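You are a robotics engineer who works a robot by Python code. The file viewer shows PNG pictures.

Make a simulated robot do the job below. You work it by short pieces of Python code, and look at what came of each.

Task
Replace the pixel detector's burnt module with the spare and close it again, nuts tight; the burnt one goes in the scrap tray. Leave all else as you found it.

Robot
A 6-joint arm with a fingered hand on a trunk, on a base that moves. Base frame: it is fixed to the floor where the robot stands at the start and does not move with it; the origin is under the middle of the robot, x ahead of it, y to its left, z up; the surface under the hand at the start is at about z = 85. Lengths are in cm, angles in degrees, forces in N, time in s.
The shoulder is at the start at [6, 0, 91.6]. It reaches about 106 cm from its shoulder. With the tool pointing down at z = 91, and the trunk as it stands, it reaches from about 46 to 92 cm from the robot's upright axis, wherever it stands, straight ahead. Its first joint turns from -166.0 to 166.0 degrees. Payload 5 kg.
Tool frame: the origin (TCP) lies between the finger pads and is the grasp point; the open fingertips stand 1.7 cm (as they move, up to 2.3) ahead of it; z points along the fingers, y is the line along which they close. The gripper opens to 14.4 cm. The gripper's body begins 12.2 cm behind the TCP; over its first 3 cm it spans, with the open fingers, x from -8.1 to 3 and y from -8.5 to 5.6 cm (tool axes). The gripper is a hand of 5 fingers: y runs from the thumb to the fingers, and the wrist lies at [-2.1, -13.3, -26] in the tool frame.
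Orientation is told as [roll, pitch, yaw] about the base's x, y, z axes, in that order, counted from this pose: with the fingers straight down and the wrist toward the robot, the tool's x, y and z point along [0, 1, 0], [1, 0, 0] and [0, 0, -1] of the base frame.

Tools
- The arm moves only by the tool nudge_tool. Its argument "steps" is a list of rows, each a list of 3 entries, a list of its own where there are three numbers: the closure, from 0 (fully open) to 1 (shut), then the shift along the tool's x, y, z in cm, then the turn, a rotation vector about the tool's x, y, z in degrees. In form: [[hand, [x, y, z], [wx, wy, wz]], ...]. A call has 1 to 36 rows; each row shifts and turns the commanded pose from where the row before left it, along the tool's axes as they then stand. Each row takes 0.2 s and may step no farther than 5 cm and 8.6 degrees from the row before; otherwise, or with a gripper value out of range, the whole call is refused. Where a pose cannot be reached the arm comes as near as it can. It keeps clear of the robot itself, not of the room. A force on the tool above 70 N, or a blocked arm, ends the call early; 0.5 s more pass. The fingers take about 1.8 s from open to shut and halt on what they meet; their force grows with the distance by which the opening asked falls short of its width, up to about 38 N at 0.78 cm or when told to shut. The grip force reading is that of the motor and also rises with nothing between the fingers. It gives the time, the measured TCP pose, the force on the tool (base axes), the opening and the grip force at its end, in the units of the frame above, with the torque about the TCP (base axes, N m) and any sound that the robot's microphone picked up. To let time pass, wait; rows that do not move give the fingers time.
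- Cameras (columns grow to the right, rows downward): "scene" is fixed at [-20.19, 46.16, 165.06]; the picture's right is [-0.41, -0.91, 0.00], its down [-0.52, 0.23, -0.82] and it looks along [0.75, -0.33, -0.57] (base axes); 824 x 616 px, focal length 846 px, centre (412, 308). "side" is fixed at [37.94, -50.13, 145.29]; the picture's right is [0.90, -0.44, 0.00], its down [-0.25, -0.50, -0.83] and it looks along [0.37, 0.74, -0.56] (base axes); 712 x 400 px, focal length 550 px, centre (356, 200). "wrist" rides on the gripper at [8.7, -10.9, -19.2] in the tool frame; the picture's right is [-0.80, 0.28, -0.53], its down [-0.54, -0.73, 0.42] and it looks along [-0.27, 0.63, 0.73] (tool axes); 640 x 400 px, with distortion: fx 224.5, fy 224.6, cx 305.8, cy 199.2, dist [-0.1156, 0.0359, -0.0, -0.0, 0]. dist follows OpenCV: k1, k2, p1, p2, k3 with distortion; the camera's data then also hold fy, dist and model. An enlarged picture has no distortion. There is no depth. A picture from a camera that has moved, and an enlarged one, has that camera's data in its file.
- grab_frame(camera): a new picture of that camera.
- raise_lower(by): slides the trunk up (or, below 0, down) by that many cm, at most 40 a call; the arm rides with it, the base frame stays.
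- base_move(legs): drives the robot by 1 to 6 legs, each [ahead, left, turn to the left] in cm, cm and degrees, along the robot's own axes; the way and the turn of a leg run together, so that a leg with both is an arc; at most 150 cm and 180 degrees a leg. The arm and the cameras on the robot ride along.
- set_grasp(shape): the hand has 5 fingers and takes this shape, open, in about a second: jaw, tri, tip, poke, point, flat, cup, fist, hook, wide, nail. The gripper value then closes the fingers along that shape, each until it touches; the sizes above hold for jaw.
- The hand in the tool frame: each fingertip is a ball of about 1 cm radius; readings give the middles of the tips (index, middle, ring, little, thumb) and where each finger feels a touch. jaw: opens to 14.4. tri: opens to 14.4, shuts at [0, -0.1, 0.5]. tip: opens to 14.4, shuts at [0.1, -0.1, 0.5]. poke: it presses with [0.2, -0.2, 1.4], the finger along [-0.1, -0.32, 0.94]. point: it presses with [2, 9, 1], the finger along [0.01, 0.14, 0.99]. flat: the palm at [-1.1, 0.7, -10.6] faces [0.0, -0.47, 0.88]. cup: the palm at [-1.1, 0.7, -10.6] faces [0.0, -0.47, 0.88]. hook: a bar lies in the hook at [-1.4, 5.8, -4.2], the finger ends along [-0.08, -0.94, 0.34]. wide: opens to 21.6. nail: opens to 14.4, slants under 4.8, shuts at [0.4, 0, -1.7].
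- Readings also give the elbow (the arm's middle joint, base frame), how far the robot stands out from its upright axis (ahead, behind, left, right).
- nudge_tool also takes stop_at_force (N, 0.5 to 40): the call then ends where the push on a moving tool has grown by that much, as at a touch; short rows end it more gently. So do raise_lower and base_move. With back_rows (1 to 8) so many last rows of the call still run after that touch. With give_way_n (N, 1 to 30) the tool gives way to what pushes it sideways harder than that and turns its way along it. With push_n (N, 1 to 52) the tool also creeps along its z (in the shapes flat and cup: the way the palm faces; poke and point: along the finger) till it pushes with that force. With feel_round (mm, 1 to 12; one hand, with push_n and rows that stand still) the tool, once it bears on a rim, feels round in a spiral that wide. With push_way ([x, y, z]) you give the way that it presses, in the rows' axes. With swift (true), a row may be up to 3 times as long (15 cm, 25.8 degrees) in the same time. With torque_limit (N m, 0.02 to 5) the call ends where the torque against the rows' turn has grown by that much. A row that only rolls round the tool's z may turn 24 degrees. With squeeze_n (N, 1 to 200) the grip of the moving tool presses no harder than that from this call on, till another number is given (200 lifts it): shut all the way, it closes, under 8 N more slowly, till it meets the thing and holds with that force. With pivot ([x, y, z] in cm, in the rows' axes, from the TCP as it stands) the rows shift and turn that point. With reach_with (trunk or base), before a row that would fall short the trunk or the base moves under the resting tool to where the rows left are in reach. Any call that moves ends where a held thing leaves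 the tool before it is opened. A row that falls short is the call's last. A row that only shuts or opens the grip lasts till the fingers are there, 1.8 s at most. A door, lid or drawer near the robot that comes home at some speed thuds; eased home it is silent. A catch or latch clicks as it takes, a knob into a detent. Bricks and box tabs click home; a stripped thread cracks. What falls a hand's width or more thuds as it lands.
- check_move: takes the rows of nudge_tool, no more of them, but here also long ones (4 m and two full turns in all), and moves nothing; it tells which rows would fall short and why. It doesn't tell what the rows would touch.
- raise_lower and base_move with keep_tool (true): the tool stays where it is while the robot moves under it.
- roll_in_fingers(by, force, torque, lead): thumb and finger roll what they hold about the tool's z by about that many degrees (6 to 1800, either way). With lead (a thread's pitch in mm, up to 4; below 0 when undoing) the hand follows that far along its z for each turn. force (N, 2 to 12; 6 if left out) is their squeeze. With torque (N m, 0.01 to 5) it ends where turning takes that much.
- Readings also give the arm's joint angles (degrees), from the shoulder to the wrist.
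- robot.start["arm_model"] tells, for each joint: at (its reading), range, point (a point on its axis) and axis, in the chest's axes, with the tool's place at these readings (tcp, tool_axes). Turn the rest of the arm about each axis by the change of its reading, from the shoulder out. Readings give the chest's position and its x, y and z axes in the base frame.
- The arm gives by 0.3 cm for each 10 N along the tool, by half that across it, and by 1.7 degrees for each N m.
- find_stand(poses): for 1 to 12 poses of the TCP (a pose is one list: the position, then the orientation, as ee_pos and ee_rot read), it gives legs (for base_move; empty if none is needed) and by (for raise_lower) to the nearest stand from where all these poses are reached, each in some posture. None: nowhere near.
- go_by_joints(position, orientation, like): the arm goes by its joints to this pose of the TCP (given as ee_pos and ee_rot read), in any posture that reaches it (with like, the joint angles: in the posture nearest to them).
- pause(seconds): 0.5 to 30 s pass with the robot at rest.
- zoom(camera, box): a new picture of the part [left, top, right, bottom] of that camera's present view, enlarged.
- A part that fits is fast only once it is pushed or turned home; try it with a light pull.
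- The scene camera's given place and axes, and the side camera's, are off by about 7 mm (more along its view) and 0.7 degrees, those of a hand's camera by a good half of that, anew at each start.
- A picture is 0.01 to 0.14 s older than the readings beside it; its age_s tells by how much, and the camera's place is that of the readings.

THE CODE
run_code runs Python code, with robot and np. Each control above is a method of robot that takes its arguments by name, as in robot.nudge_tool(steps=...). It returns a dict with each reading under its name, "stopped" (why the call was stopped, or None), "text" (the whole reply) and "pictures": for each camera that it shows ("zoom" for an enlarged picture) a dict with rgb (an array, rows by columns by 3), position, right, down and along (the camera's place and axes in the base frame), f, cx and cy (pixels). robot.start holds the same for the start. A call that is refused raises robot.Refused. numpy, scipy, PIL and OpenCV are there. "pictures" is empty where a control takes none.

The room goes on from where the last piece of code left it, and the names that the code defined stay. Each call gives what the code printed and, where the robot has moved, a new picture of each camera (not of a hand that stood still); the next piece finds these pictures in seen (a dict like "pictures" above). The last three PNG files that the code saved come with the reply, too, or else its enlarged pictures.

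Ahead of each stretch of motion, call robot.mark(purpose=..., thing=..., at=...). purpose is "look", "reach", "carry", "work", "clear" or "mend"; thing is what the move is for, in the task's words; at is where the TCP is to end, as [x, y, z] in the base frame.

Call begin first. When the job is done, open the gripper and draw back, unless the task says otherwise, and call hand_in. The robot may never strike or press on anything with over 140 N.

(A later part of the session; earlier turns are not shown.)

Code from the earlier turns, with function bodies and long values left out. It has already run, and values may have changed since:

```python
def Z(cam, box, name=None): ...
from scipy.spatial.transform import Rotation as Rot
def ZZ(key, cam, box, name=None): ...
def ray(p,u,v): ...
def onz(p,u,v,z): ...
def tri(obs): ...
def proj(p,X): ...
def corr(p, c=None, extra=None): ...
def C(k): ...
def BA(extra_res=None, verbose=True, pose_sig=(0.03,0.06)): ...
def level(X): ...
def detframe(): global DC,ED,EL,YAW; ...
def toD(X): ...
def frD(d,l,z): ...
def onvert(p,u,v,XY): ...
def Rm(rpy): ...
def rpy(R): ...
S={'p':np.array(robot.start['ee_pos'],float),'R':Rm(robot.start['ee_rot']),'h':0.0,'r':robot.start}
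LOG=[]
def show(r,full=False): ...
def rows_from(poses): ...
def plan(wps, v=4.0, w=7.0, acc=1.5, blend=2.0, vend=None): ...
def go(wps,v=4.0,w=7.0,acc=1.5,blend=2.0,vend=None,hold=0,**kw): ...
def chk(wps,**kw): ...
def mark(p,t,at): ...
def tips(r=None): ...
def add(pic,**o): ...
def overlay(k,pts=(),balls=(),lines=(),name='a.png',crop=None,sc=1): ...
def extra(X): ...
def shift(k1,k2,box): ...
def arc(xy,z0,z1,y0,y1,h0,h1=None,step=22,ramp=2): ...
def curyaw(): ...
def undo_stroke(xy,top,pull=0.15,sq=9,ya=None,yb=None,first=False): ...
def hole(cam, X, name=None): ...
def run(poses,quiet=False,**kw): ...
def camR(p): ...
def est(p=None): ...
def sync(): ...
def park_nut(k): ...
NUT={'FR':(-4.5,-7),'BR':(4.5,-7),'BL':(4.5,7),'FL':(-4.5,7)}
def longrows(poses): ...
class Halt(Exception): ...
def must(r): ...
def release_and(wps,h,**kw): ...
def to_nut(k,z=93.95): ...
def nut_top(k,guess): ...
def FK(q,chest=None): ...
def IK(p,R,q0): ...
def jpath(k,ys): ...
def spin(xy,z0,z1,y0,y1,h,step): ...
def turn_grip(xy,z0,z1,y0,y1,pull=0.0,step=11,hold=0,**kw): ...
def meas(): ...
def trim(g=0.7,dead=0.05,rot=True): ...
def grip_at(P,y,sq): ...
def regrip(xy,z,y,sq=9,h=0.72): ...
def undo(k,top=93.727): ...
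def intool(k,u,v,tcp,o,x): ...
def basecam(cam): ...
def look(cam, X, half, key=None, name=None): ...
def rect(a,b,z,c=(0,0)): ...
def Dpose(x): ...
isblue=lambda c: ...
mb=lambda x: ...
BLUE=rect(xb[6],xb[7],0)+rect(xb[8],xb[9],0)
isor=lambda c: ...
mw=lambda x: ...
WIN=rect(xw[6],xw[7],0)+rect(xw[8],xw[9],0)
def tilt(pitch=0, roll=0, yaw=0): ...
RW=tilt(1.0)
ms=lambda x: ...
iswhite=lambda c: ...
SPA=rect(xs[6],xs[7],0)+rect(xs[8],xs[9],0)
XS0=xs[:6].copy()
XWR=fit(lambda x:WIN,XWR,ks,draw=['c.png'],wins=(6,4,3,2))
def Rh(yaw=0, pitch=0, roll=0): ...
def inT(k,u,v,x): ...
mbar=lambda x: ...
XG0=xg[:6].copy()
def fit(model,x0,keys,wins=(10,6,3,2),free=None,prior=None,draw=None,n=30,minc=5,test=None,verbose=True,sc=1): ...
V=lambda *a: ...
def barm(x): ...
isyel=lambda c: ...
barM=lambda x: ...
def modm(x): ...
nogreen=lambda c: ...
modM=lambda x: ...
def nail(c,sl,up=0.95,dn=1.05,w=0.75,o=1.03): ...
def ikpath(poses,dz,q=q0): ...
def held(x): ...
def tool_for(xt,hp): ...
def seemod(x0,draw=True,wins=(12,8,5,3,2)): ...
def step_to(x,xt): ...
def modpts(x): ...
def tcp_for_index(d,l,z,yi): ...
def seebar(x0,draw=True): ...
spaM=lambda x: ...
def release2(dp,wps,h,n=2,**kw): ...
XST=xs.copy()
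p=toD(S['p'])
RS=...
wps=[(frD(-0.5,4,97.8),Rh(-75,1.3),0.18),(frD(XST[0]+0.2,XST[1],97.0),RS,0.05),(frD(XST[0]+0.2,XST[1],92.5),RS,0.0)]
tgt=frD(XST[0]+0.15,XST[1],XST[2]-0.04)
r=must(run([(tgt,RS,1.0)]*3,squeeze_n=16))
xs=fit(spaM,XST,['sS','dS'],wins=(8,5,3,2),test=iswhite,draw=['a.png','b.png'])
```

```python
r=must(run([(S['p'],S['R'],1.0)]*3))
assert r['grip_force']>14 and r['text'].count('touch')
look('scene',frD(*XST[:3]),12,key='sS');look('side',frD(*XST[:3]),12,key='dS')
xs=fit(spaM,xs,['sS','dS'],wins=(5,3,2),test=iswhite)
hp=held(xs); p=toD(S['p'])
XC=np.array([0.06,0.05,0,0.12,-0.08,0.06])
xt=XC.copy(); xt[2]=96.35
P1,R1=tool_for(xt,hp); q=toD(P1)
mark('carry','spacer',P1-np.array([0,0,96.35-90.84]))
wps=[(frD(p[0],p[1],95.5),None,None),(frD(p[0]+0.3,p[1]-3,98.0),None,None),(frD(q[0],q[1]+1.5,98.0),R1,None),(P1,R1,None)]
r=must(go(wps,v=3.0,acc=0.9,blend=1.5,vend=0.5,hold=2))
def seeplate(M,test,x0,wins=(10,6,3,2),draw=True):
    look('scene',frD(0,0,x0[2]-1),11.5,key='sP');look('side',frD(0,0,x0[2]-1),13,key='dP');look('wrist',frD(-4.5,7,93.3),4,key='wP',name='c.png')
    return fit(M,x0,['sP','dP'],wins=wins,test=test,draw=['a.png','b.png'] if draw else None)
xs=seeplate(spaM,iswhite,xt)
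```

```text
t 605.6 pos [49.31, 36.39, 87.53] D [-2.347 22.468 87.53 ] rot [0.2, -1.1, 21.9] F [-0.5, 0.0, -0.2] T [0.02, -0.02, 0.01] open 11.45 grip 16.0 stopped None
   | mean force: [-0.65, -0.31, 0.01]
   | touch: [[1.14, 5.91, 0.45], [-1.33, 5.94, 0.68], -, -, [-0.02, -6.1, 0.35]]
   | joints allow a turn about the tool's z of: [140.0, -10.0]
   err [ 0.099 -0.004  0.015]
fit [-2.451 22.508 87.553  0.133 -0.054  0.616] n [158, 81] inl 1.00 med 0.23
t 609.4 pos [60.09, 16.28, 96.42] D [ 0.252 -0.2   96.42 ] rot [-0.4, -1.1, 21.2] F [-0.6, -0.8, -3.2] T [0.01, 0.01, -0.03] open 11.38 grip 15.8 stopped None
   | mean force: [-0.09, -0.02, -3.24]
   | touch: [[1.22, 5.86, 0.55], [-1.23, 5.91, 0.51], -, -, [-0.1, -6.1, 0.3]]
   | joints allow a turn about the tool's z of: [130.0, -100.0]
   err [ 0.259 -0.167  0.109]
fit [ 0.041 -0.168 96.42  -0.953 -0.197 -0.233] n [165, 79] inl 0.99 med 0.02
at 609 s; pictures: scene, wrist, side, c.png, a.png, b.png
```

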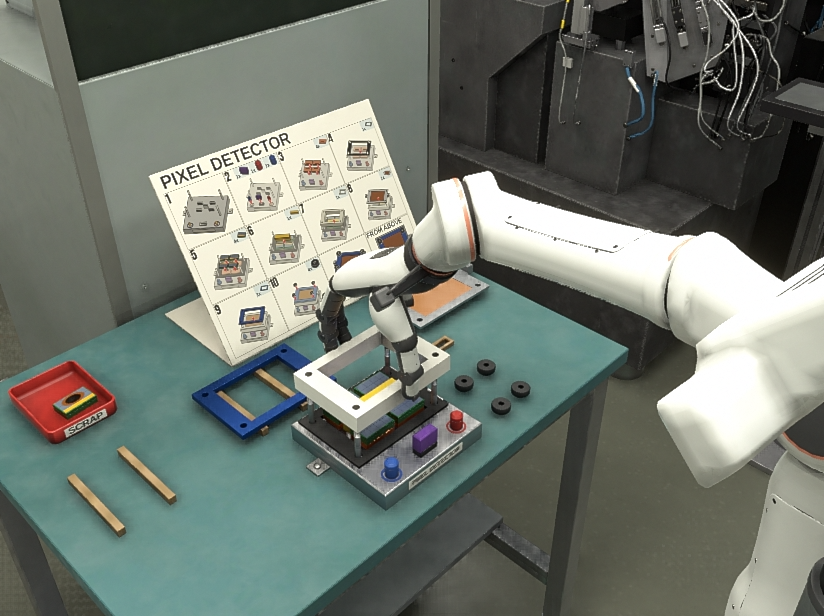

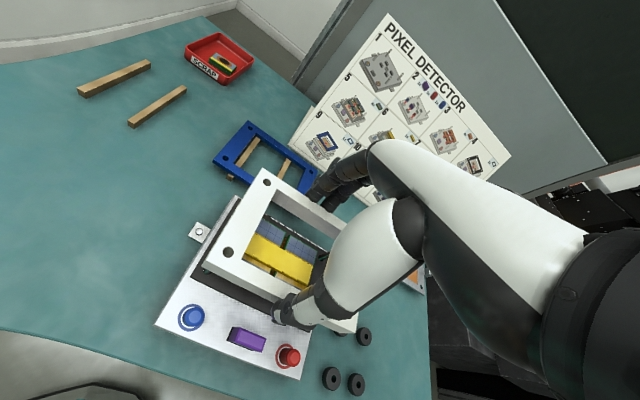

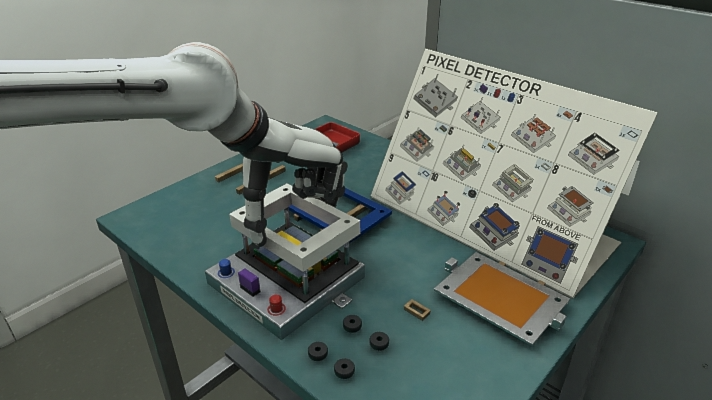

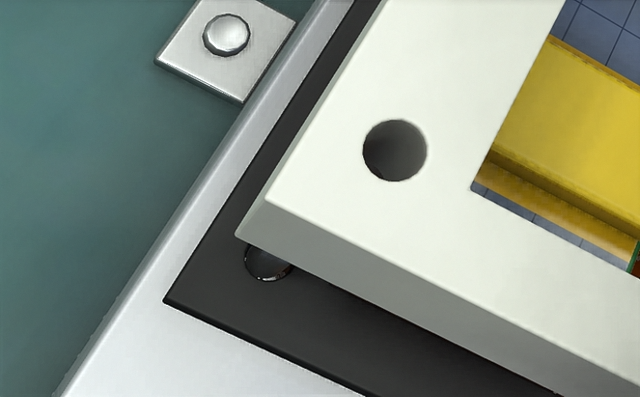

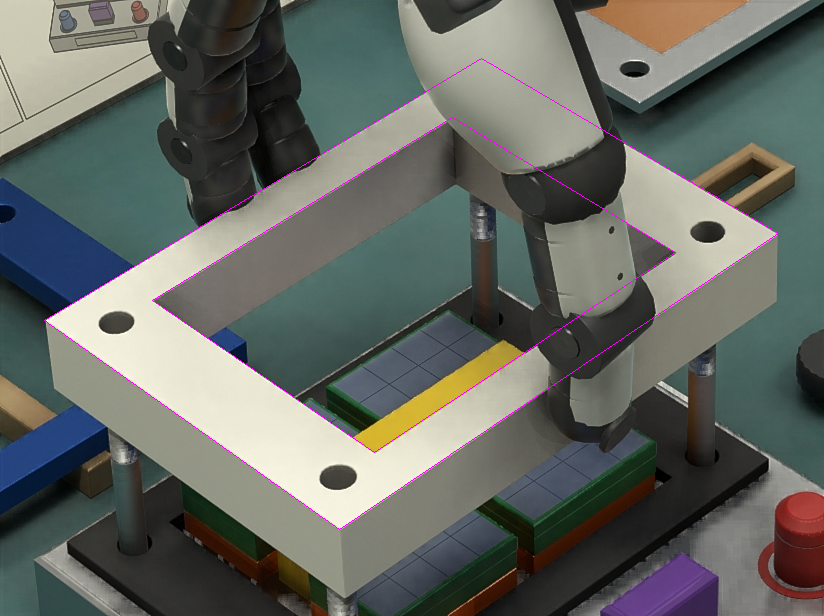

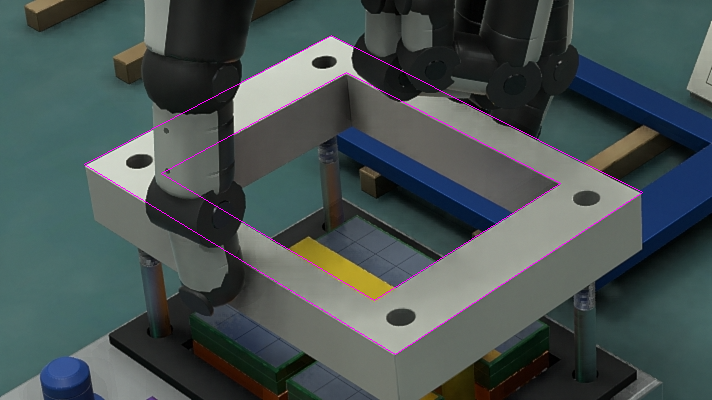

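```python
print(NUT)
XC=np.array([0.04,0.03,0,0.12,-0.08,0.06])
xt=XC.copy(); xt[2]=96.1
Pm,R1=step_to(xs,xt); P1=Pm-np.array([0,0,0.9])
r=go([(Pm,R1,None),(P1,R1,None)],v=0.3,acc=0.3,w=1,blend=0.15,stop_at_force=4,hold=1)
xt[2]=95.3
xs=seeplate(spaM,iswhite,xt)
```

```text
{'FR': (-4.5, -7), 'BR': (4.5, -7), 'BL': (4.5, 7), 'FL': (-4.5, 7)}
t 610.9 pos [59.85, 16.71, 95.73] D [ 0.188  0.288 95.73 ] rot [0.9, -1.0, 21.6] F [0.4, -1.0, -3.3] T [-0.02, -0.05, 0.01] open 11.38 grip 15.6 stopped stopped in row 5: the force on the tool changed by as much as was asked; the commanded pose now lies on the row's line, as far along as the tool got
   | touch: [[1.17, 5.88, 0.47], [-1.18, 5.93, 0.49], -, -, [0.11, -6.14, 0.32]]
   | joints allow a turn about the tool's z of: [140.0, -100.0]
   | stopped in row 5: the force on the tool changed by as much as was asked; the commanded pose now lies on the row's line, as far along as the tool got
   err [0.095 0.078 0.635]
fit [ 0.411 -0.04  95.395 -0.247 -0.252 -0.163] n [165, 14] inl 0.89 med 0.25
at 611 s; pictures: scene, wrist, side, c.png, a.png, b.png
```

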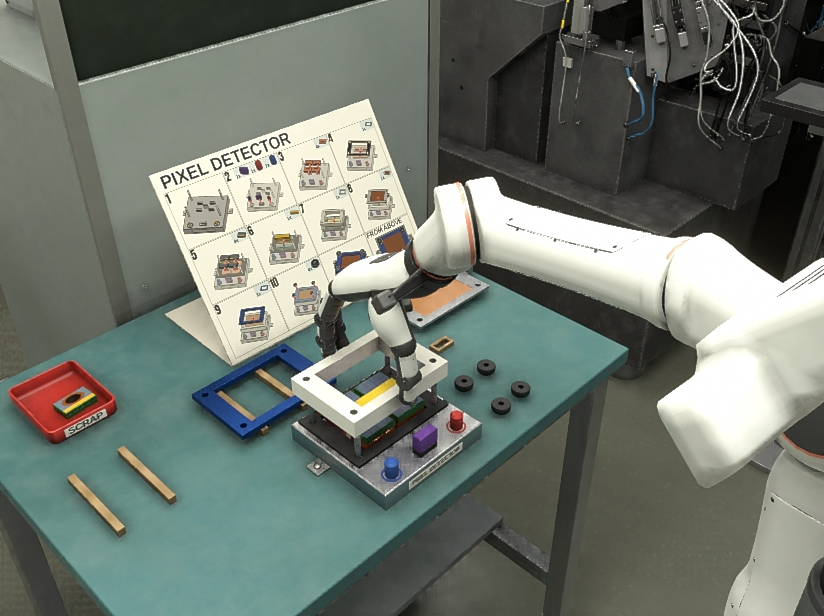

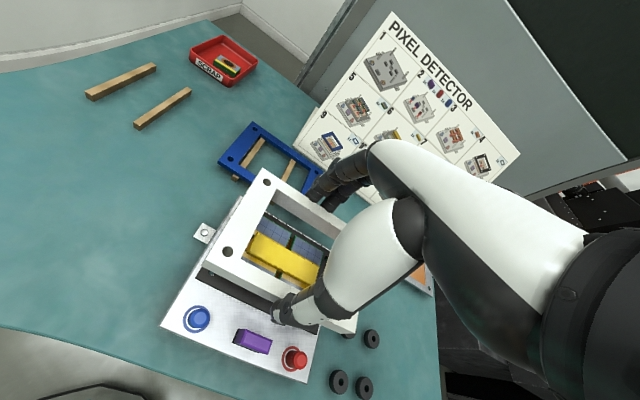

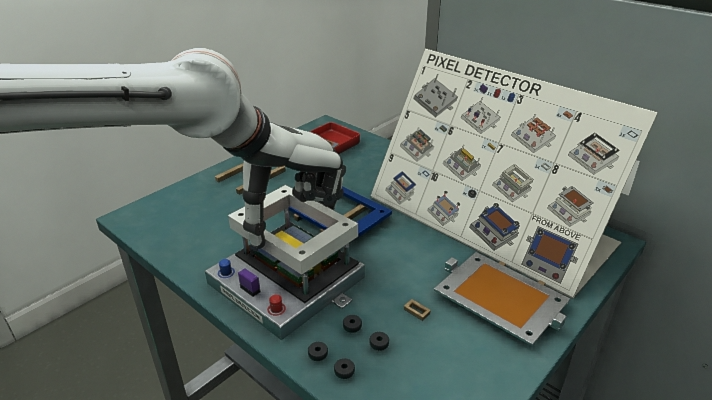

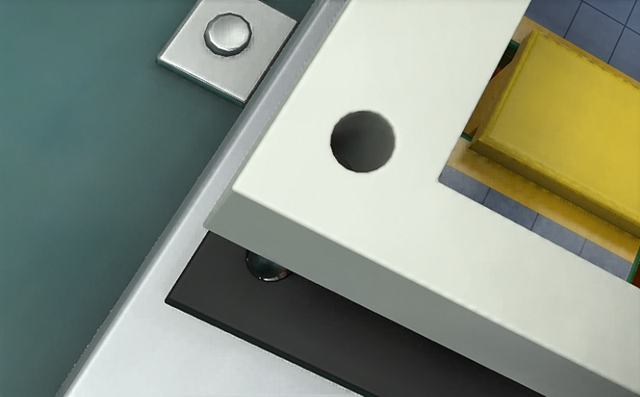

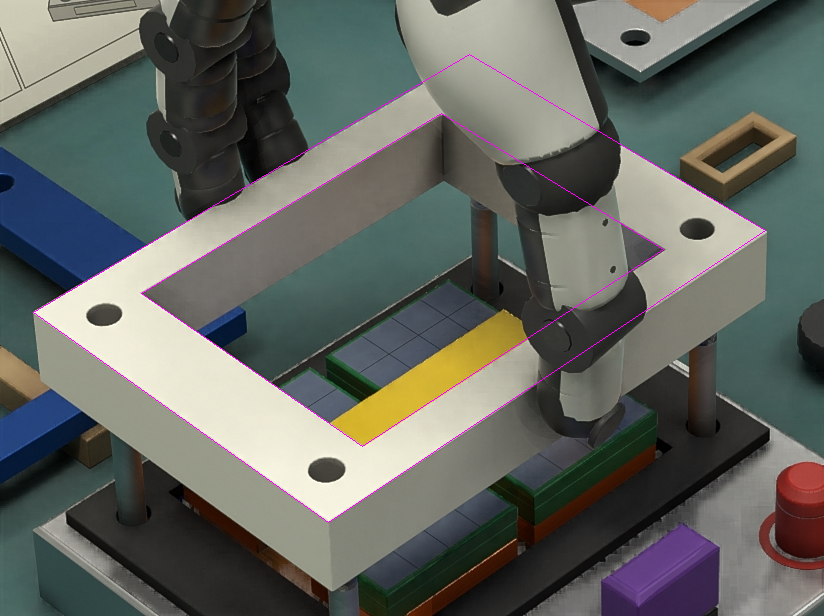

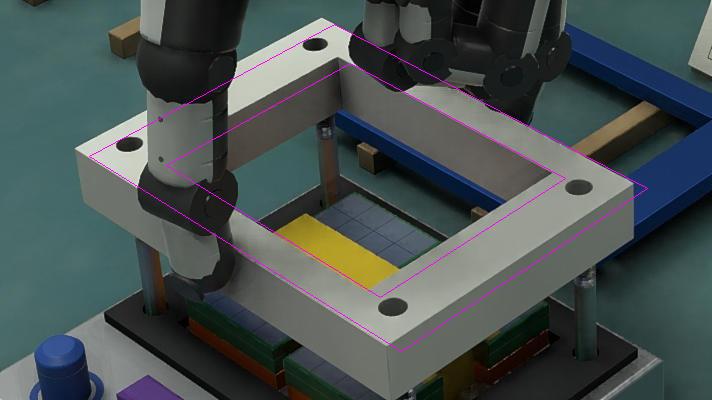

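```python
xs=fit(spaM,[0.0,0.3,95.8,0,0,0],['sP','dP'],wins=(10,6,3,2),test=iswhite,draw=['a.png','b.png'])
print(toD(S['p']),toD(meas()[0]))
```

```text
fit [ 0.064  0.264 95.768  0.106 -0.077 -0.083] n [166, 76] inl 0.99 med 0.01
[ 0.166  0.231 95.755] [ 0.166  0.231 95.755]
at 611 s; pictures: a.png, b.png
```

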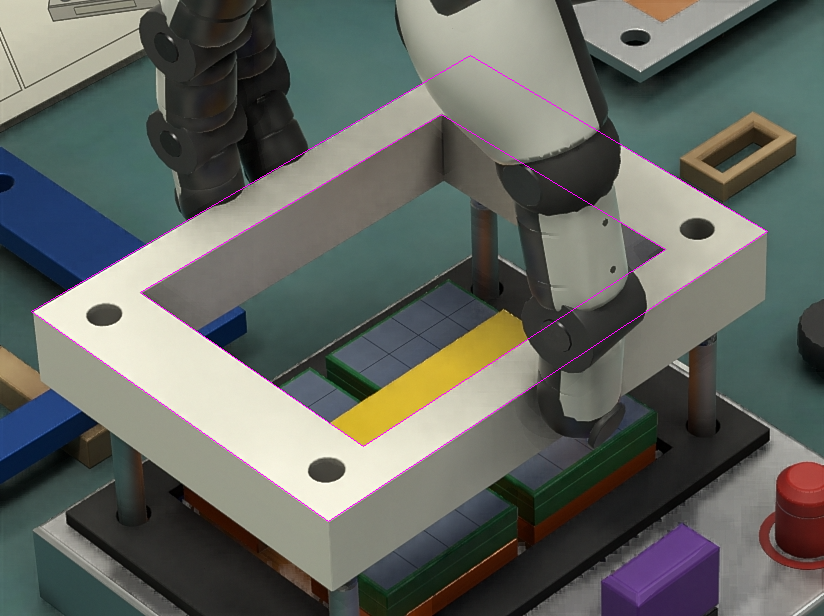

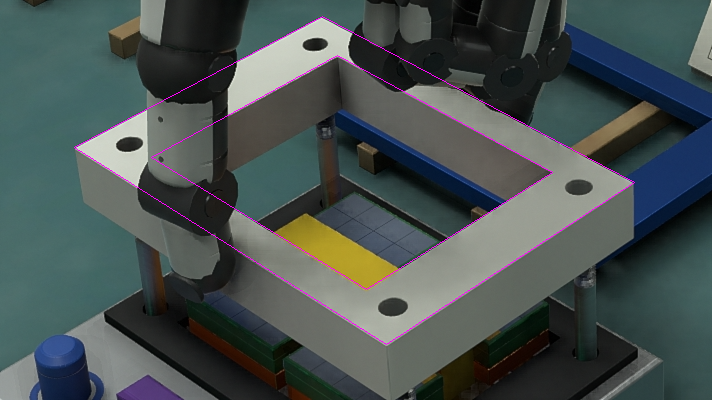

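```python
p=toD(S['p'])
r=go([(frD(p[0]-0.02,p[1]-0.17,p[2]+0.02),None,None),(frD(p[0]-0.02,p[1]-0.17,p[2]-0.9),None,None)],v=0.25,acc=0.3,blend=0.08,stop_at_force=4,hold=1)
m=toD(meas()[0])
xs=seeplate(spaM,iswhite,[0.05,0.05,m[2],0.1,-0.08,0],wins=(14,10,6,3,2))
```

```text
t 612.4 pos [59.93, 16.42, 94.91] D [ 0.155 -0.011 94.91 ] rot [1.0, -1.0, 21.6] F [-0.5, 0.1, -1.7] T [-0.02, 0.02, -0.02] open 11.5 grip 16.4 stopped None
   | touch: [[1.32, 5.79, 0.53], [-1.16, 5.92, 0.51], -, -, [0.07, -6.05, 0.29]]
   | joints allow a turn about the tool's z of: [140.0, -100.0]
   err [ 0.035 -0.063  0.055]
fit [ 0.034  0.009 94.873  0.52  -0.222  0.613] n [164, 70] inl 1.00 med 0.02
at 612 s; pictures: scene, wrist, side, c.png, a.png, b.png
```

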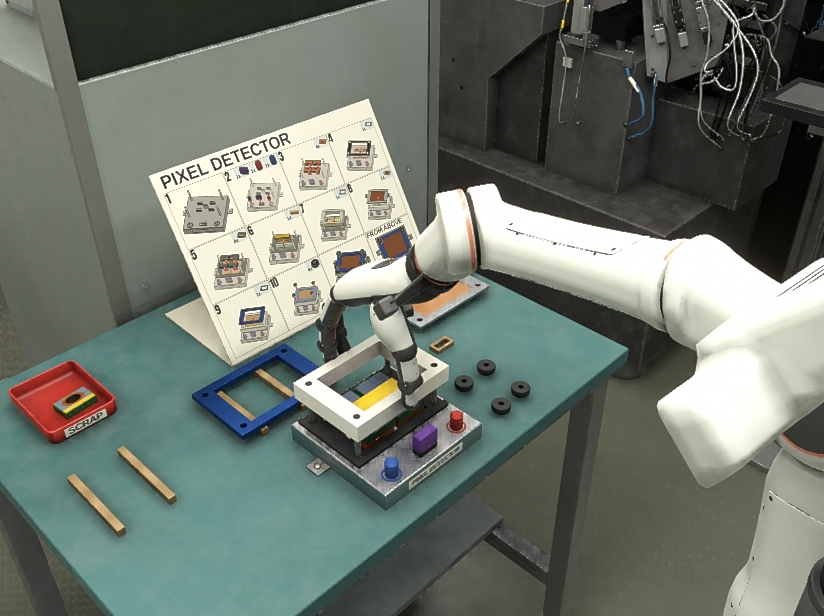

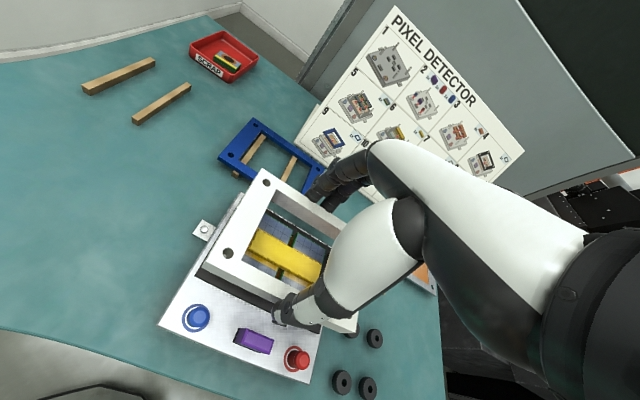

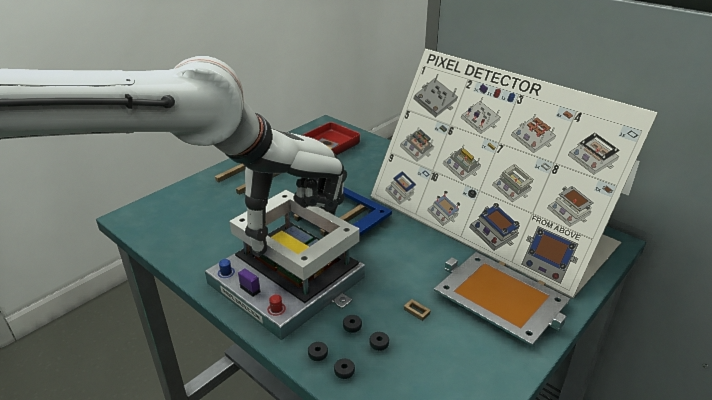

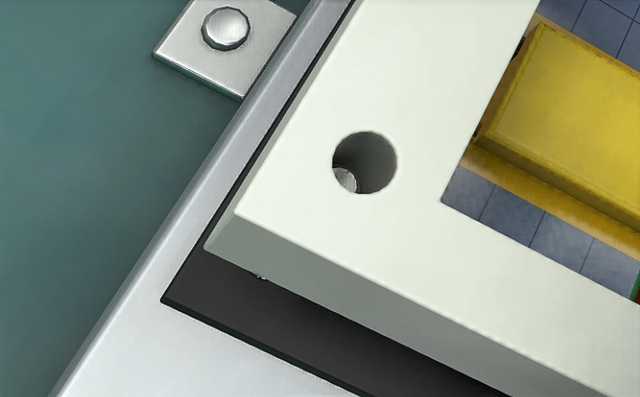

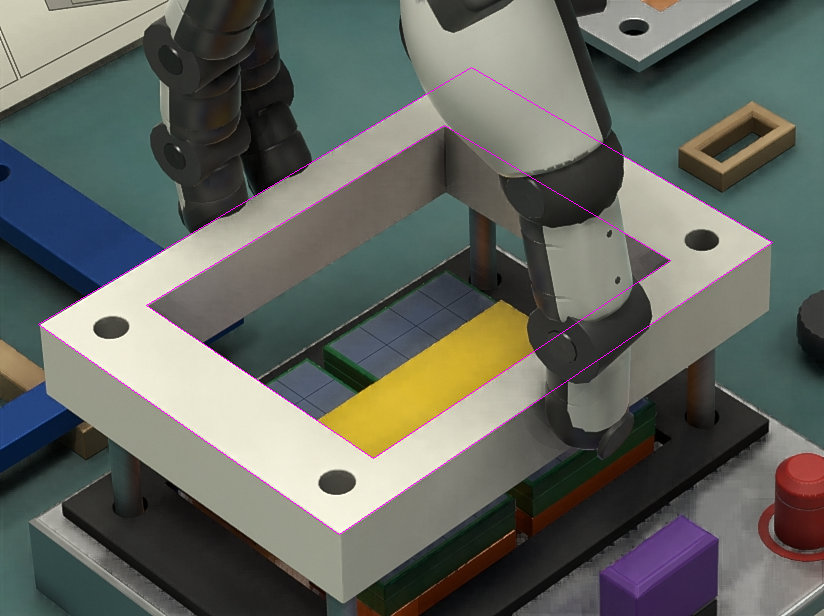

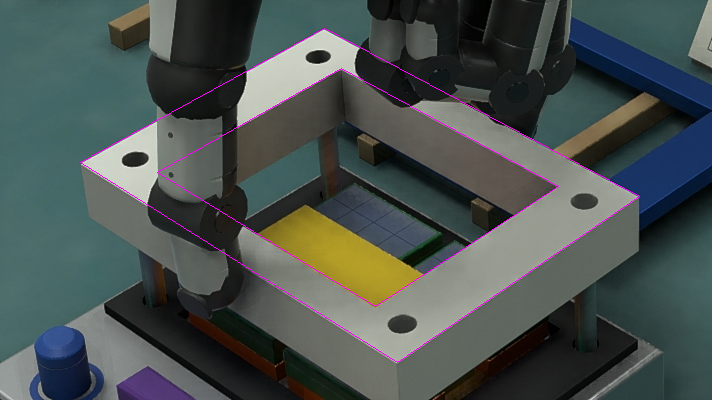

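```python
xt=np.array([0.05,0.02,90.75,0.2,-0.15,0.3])
P1,R1=step_to(xs,xt)
r=go([(P1,R1,None)],v=0.5,acc=0.3,vend=0.12,stop_at_force=8,hold=1)
xs=seeplate(spaM,iswhite,XS0,wins=(14,10,6,3,2))
print([np.round(toD(t),2) for t in tips()])
```

```text
t 613.9 pos [59.91, 16.48, 94.12] D [ 0.159  0.052 94.12 ] rot [0.9, -1.4, 21.8] F [-1.4, 0.1, -2.2] T [0.0, 0.0, 0.02] open 11.33 grip 16.2 stopped stopped in row 5: the force on the tool changed by as much as was asked; the commanded pose now lies on the row's line, as far along as the tool got
   | touch: [[1.29, 5.77, 0.58], [-1.19, 5.82, 0.51], -, -, [0.07, -6.19, 0.24]]
   | joints allow a turn about the tool's z of: [140.0, -110.0]
   | stopped in row 5: the force on the tool changed by as much as was asked; the commanded pose now lies on the row's line, as far along as the tool got
   err [ 0.003 -0.018  3.388]
fit [ 0.814  0.076 90.69  -2.929 -0.911  0.171] n [34, 28] inl 0.95 med 0.01
[array([ 6.79,  1.38, 93.69]), array([ 6.74, -1.11, 93.66]), array([ -0.68,  -3.7 , 103.34]), array([ -0.73,  -5.36, 103.99]), array([-6.83,  0.17, 93.58])]
at 614 s; pictures: scene, wrist, side, c.png, a.png, b.png
```

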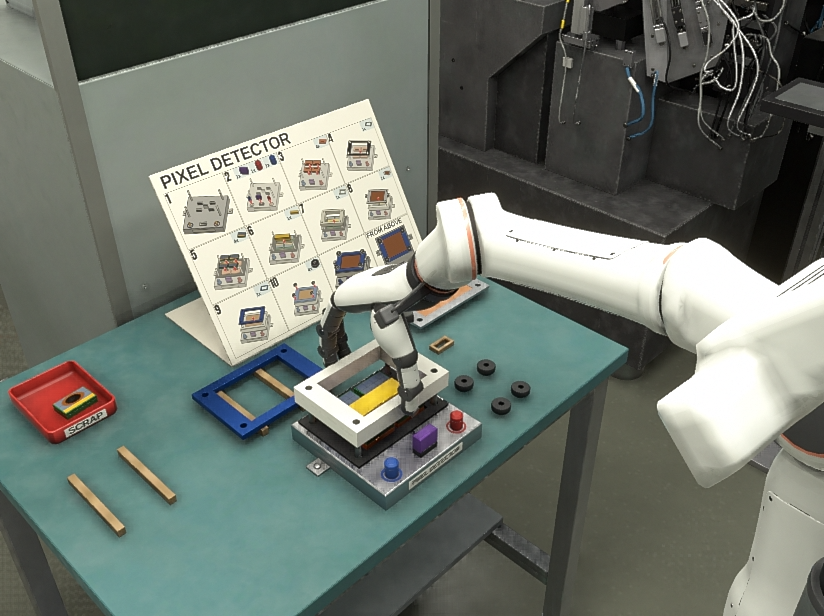

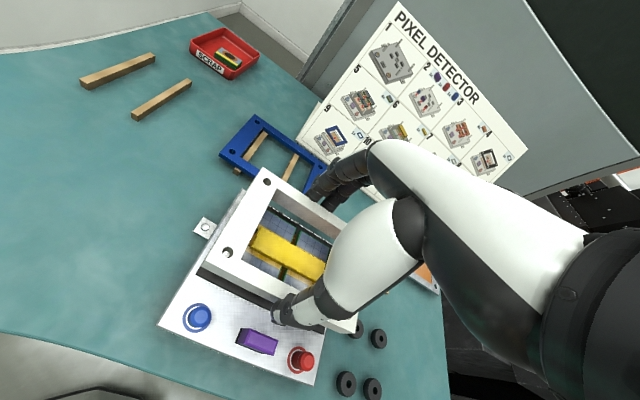

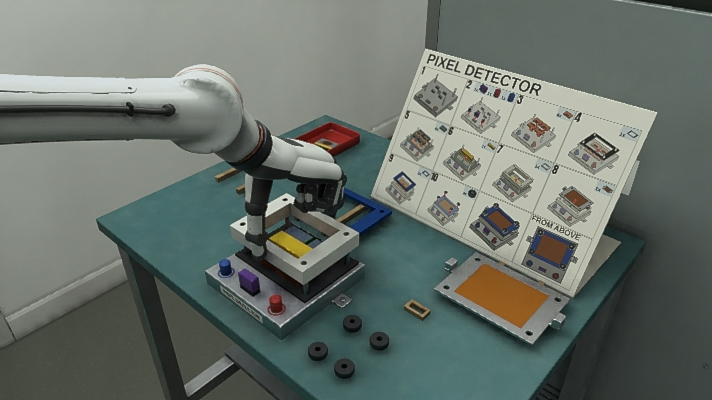

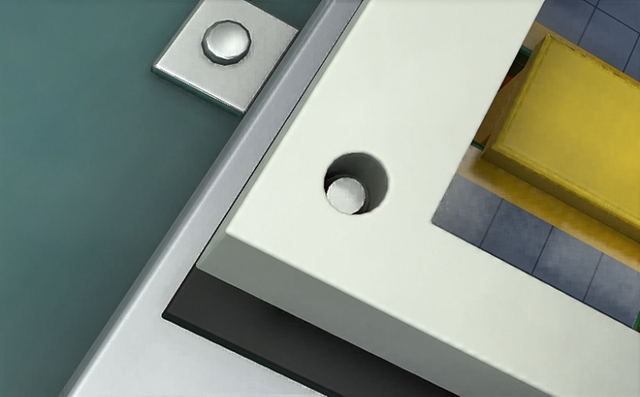

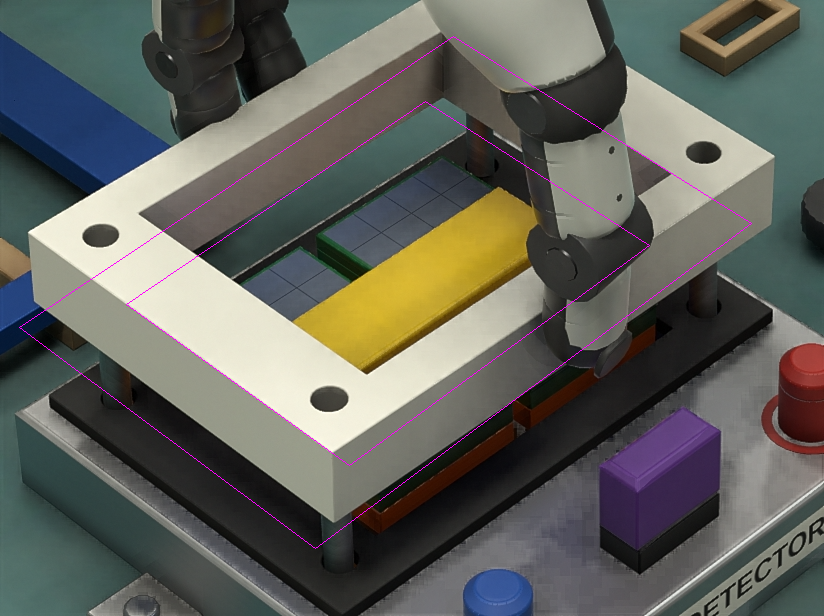

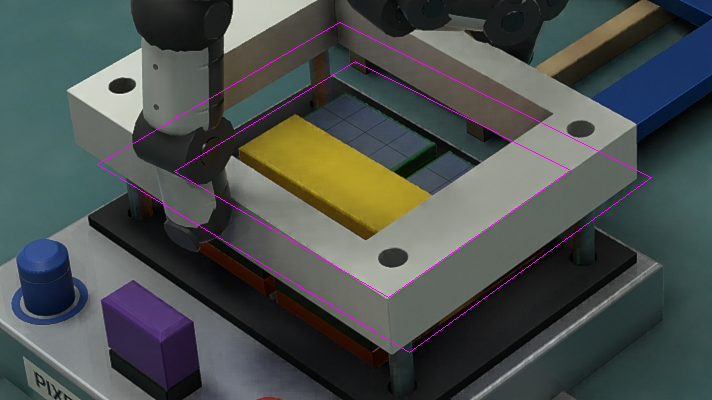

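```python
xs=fit(spaM,[0.05,0.05,94.1,0.4,-0.3,0.5],['sP','dP'],wins=(10,6,3,2),test=iswhite,draw=['a.png','b.png'])
print(toD(S['p']),S['r']['text'])
```

```text
fit [ 0.004  0.053 94.074  0.633 -0.967  0.197] n [159, 55] inl 1.00 med 0.01
[ 0.142 -0.058 94.101] clock: 613.9
ee_pos: [59.91, 16.48, 94.12]
ee_rot: [0.9, -1.4, 21.8]
force: [-1.4, 0.1, -2.2]
torque: [0.0, 0.0, 0.02]
opening: 11.33
grip_force: 16.2
shape: tri
fingertips: [[1.3, 6.62, 0.61], [-1.19, 6.57, 0.6], [-3.6, -0.62, -9.3], [-5.25, -0.66, -9.97], [0.13, -7.0, 0.37]]
touch: [[1.29, 5.77, 0.58], [-1.19, 5.82, 0.51], -, -, [0.07, -6.19, 0.24]]
joint angles: [-11.9, -2.8, 0.0, 108.5, 0.1, 43.0, -27.3]
elbow: [8.38, 0.52, 127.05]
joints allow a turn about the tool's z of: [140.0, -110.0]
trunk travel left (down, up): [-32.5, 26.5]
robot x, y, heading: [0.21, 0.1, -0.0]
stands out: [70.4, 31.9, 31.9, 31.9]
chest position: [0.0, 0.09, 91.5]
chest axes: [[1.0, 0.0, -0.0009], [0.0, 1.0, -0.0007], [0.0009, 0.0007, 1.0]]
stopped in row 5: the force on the tool changed by as much as was asked; the commanded pose now lies on the row's line, as far along as the tool got
at 614 s; pictures: a.png, b.png
```

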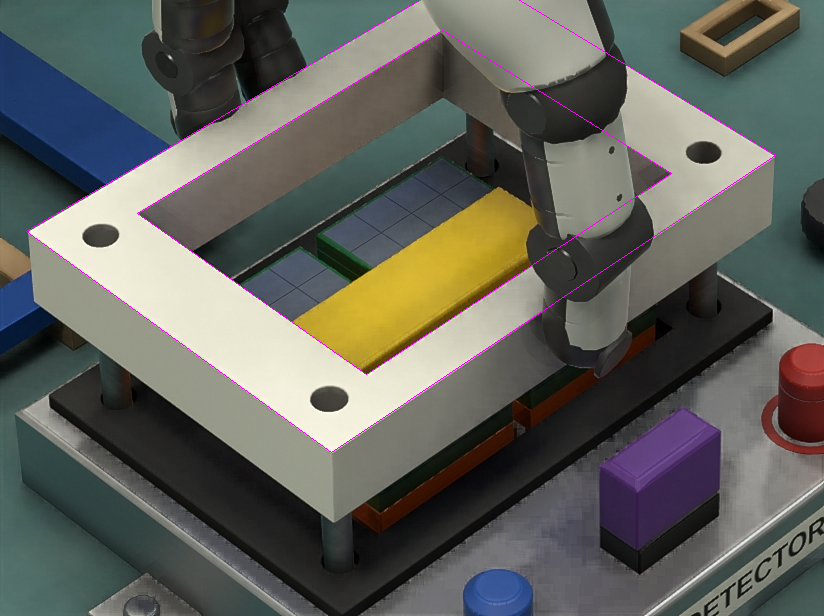

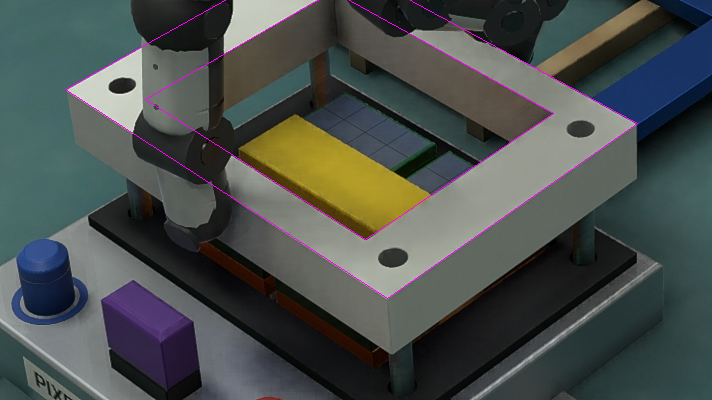

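```python
xt=np.array([0.04,0.04,93.9,0.25,-0.25,0.15])
Pm,R1=step_to(xs,xt); P1=Pm-np.array([0,0,93.9-90.75])
r=go([(Pm,R1,None),(P1,R1,None)],v=0.3,acc=0.2,w=0.7,blend=0.1,vend=0.12,stop_at_force=11,hold=1)
m=toD(meas()[0])
xs=seeplate(spaM,iswhite,[0.05,0.05,max(m[2]-0.03,90.84),0.1,-0.08,0],wins=(14,10,6,3,2))
print([np.round(toD(t),2) for t in tips()])
```

```text
t 617.1 pos [59.97, 16.46, 90.89] D [ 0.207  0.012 90.89 ] rot [0.6, -0.2, 21.6] F [0.8, -0.8, -1.9] T [-0.01, 0.03, -0.03] open 11.32 grip 16.2 stopped None
   | touch: [[1.27, 5.8, 0.62], [-1.14, 5.83, 0.43], -, -, [0.14, -6.24, 0.18]]
   | joints allow a turn about the tool's z of: [150.0, -110.0]
   err [-0.004  0.087  0.114]
fit [ 0.099  0.051 90.881  0.24   0.056  0.052] n [146, 58] inl 1.00 med 0.02
[array([ 6.83,  1.31, 90.32]), array([ 6.78, -1.18, 90.3 ]), array([ -0.45,  -3.69, 100.15]), array([ -0.49,  -5.34, 100.8 ]), array([-6.79,  0.15, 90.5 ])]
at 617 s; pictures: scene, wrist, side, c.png, a.png, b.png
```

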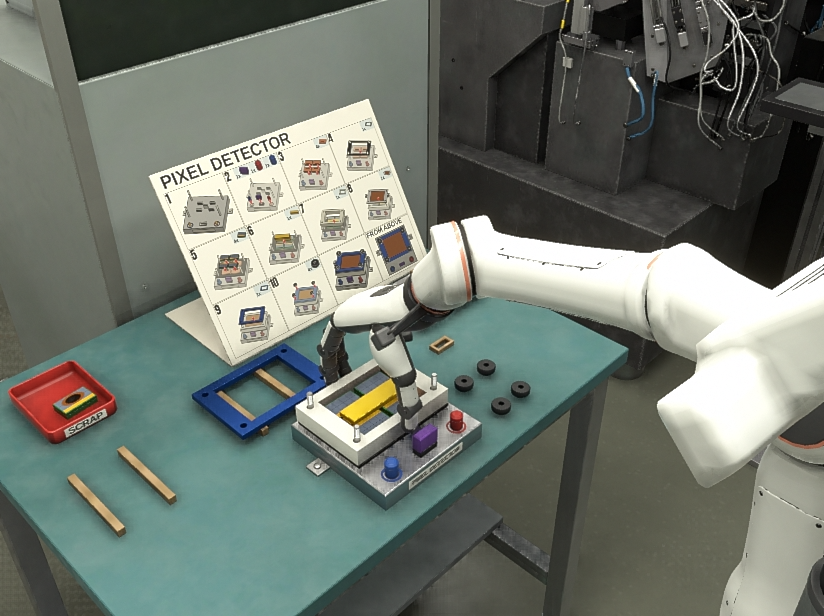

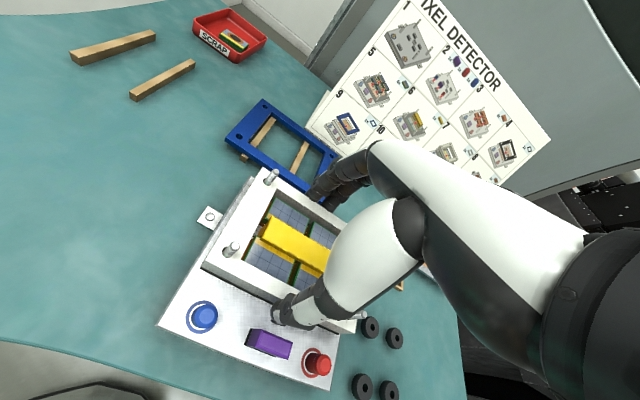

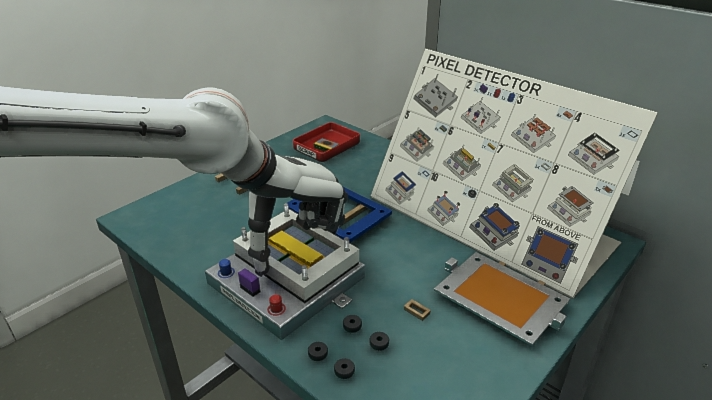

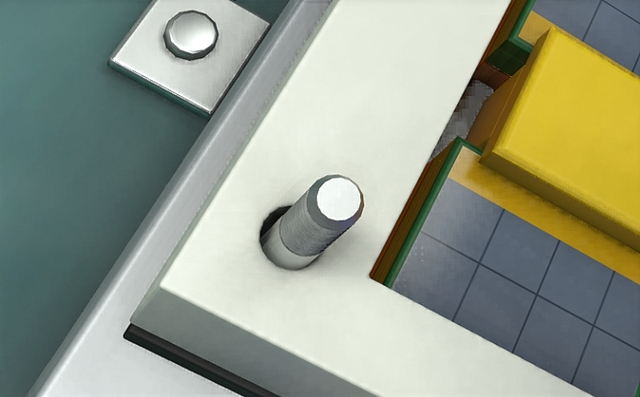

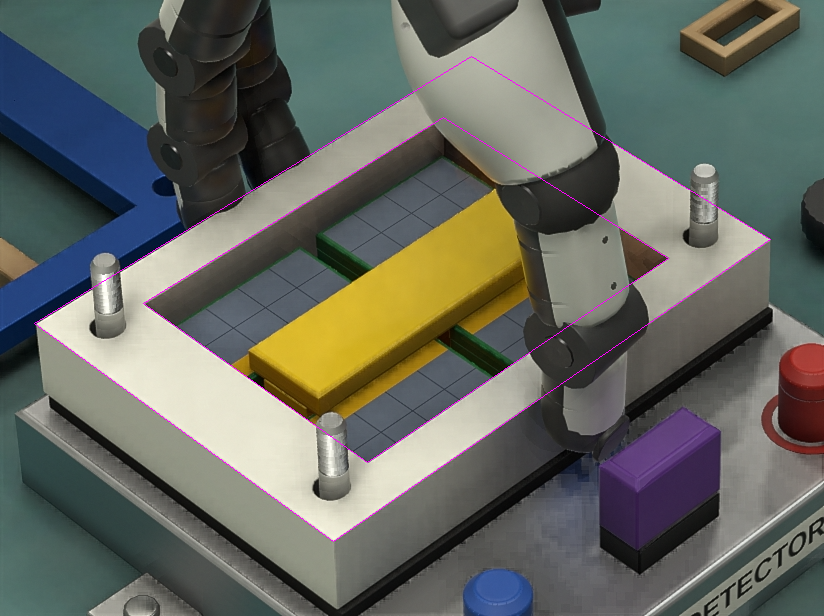

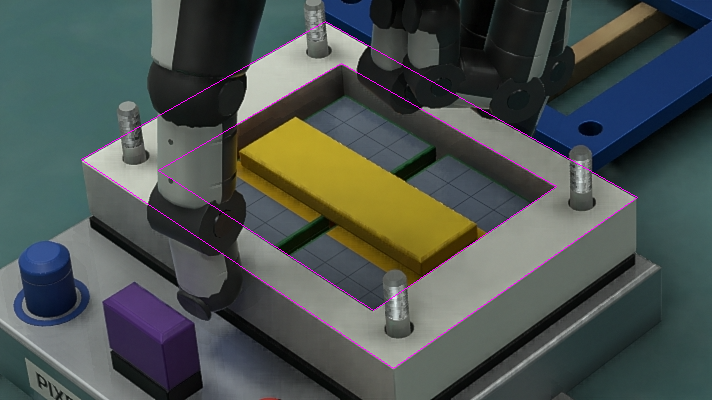

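```python
winM=lambda x:WIN; bluM=lambda x:BLUE
p=toD(S['p'])
mark('clear','spacer',frD(p[0]+0.1,p[1],96.5))
r=release2(0.1*ED[:3] if len(ED)==3 else np.r_[0.1*ED,0],[(frD(p[0]+0.1,p[1],96.3),None,0.11)],0.11,n=2,v=3,acc=1.2,vend=3,hold=0)
look('scene',frD(*XWR[:3]),12,key='sW');look('side',frD(*XWR[:3]),13,key='dW')
xw=fit(winM,XWR,['sW','dW'],wins=(6,3,2),draw=['a.png','b.png'])
xs=fit(spaM,XS0,[look('scene',frD(0,0,90),11.5,key='sP'),look('side',frD(0,0,90),13,key='dP')],wins=(6,3,2),test=iswhite)
print([np.round(toD(t),2) for t in tips()])
```

```text
t 618.8 pos [60.19, 16.53, 96.53] D [ 0.437 -0.005 96.53 ] rot [0.5, -0.5, 21.6] F [0.4, 0.2, -0.4] T [0.0, 0.05, 0.01] open 12.57 grip 0.0 stopped None
   | joints allow a turn about the tool's z of: [130.0, -100.0]
   err [0.123 0.12  0.23 ]
fit [ 16.338 -28.194  86.72    0.082  -0.098  -0.205] n [156, 233] inl 0.93 med 0.25
fit [ 0.074  0.074 90.831  0.103 -0.065  0.116] n [196, 194] inl 0.98 med 0.25
[array([ 7.82,  1.3 , 96.16]), array([ 7.86, -1.18, 96.05]), array([ -0.71,  -3.6 , 104.68]), array([ -0.69,  -5.28, 105.28]), array([-7.07, -0.  , 96.07])]
at 619 s; pictures: scene, wrist, side, a.png, b.png
```

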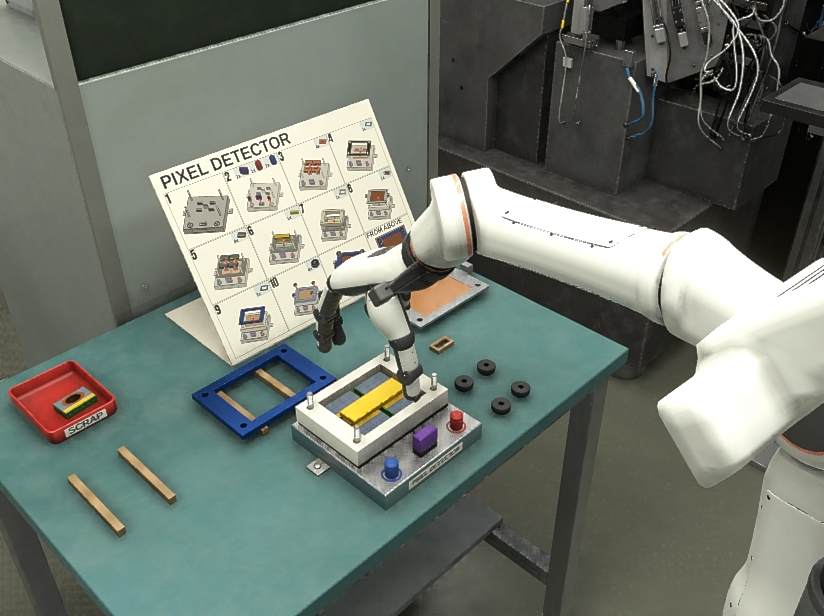

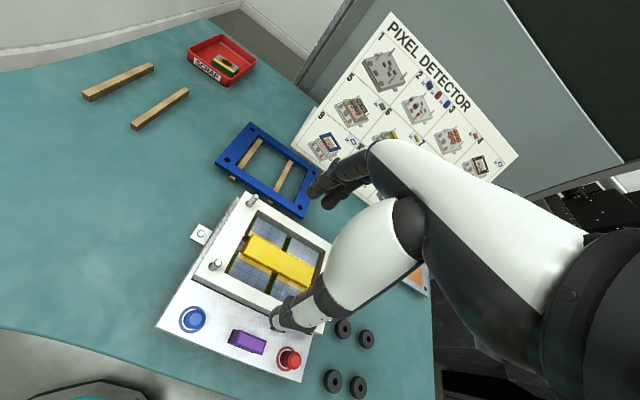

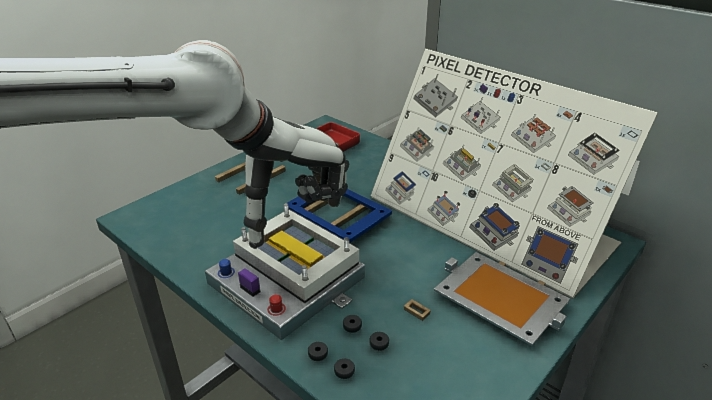

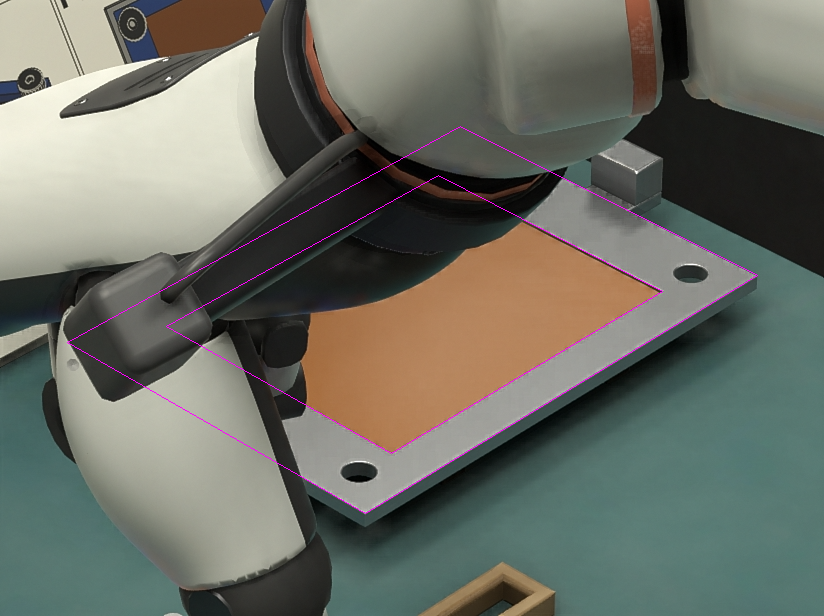

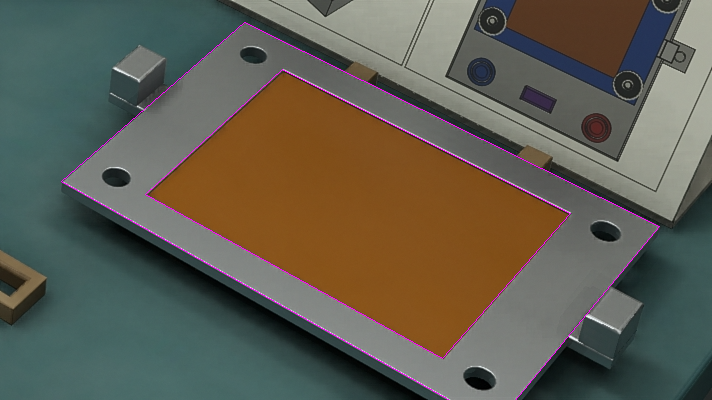

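```python
XWR=np.array([16.345,-28.19,86.71,0.11,-0.08,-0.19])
RWm=RW if np.ndim(RW)==2 else Rm(RW)
RWR=Rot.from_euler('z',XWR[5],degrees=True).as_matrix()@RWm
mark('reach','window',frD(XWR[0],XWR[1],XWR[2]+0.33))
wps=[(frD(2.5,-8,97.5),None,None),(frD(14.8,-27.5,95.0),RWR,None),(frD(XWR[0]-0.15,XWR[1],89.2),RWR,0.11)]
chk(wps,v=3.3)
r=must(go(wps,v=3.3,acc=1.2,blend=2.0,vend=0.5,hold=1))
print(toD(meas()[0]),[np.round(toD(t),2) for t in tips()])
look('side',frD(19,-28.2,88),9,key='dW',name='a.png');look('wrist',frD(22,-28.2,87.5),5,key='wW',name='b.png')
```

```text
14 rows: every row is in reach
fingertips at the last pose, as now bent (base frame): [[91.5, 0.1, 88.7], [92.5, -2.2, 88.6], [85.4, -7.4, 97.3], [85.9, -9.1, 97.9], [78.1, -6.5, 88.7]]
t 622.9 pos [85.06, -3.83, 89.23] D [ 16.041 -28.104  89.23 ] rot [0.3, -0.5, 21.3] F [-0.9, -0.5, 0.5] T [0.01, -0.01, -0.05] open 12.57 grip 0.1 stopped None
   | joints allow a turn about the tool's z of: [90.0, -20.0]
   err [-0.175  0.023  0.03 ]
[ 16.045 -28.185  89.211] [array([ 23.43, -26.84,  88.85]), array([ 23.46, -29.32,  88.76]), array([ 14.93, -31.65,  96.94]), array([ 14.82, -33.32,  98.  ]), array([  8.53, -28.07,  88.77])]
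at 623 s; pictures: scene, wrist, side, a.png, b.png
```

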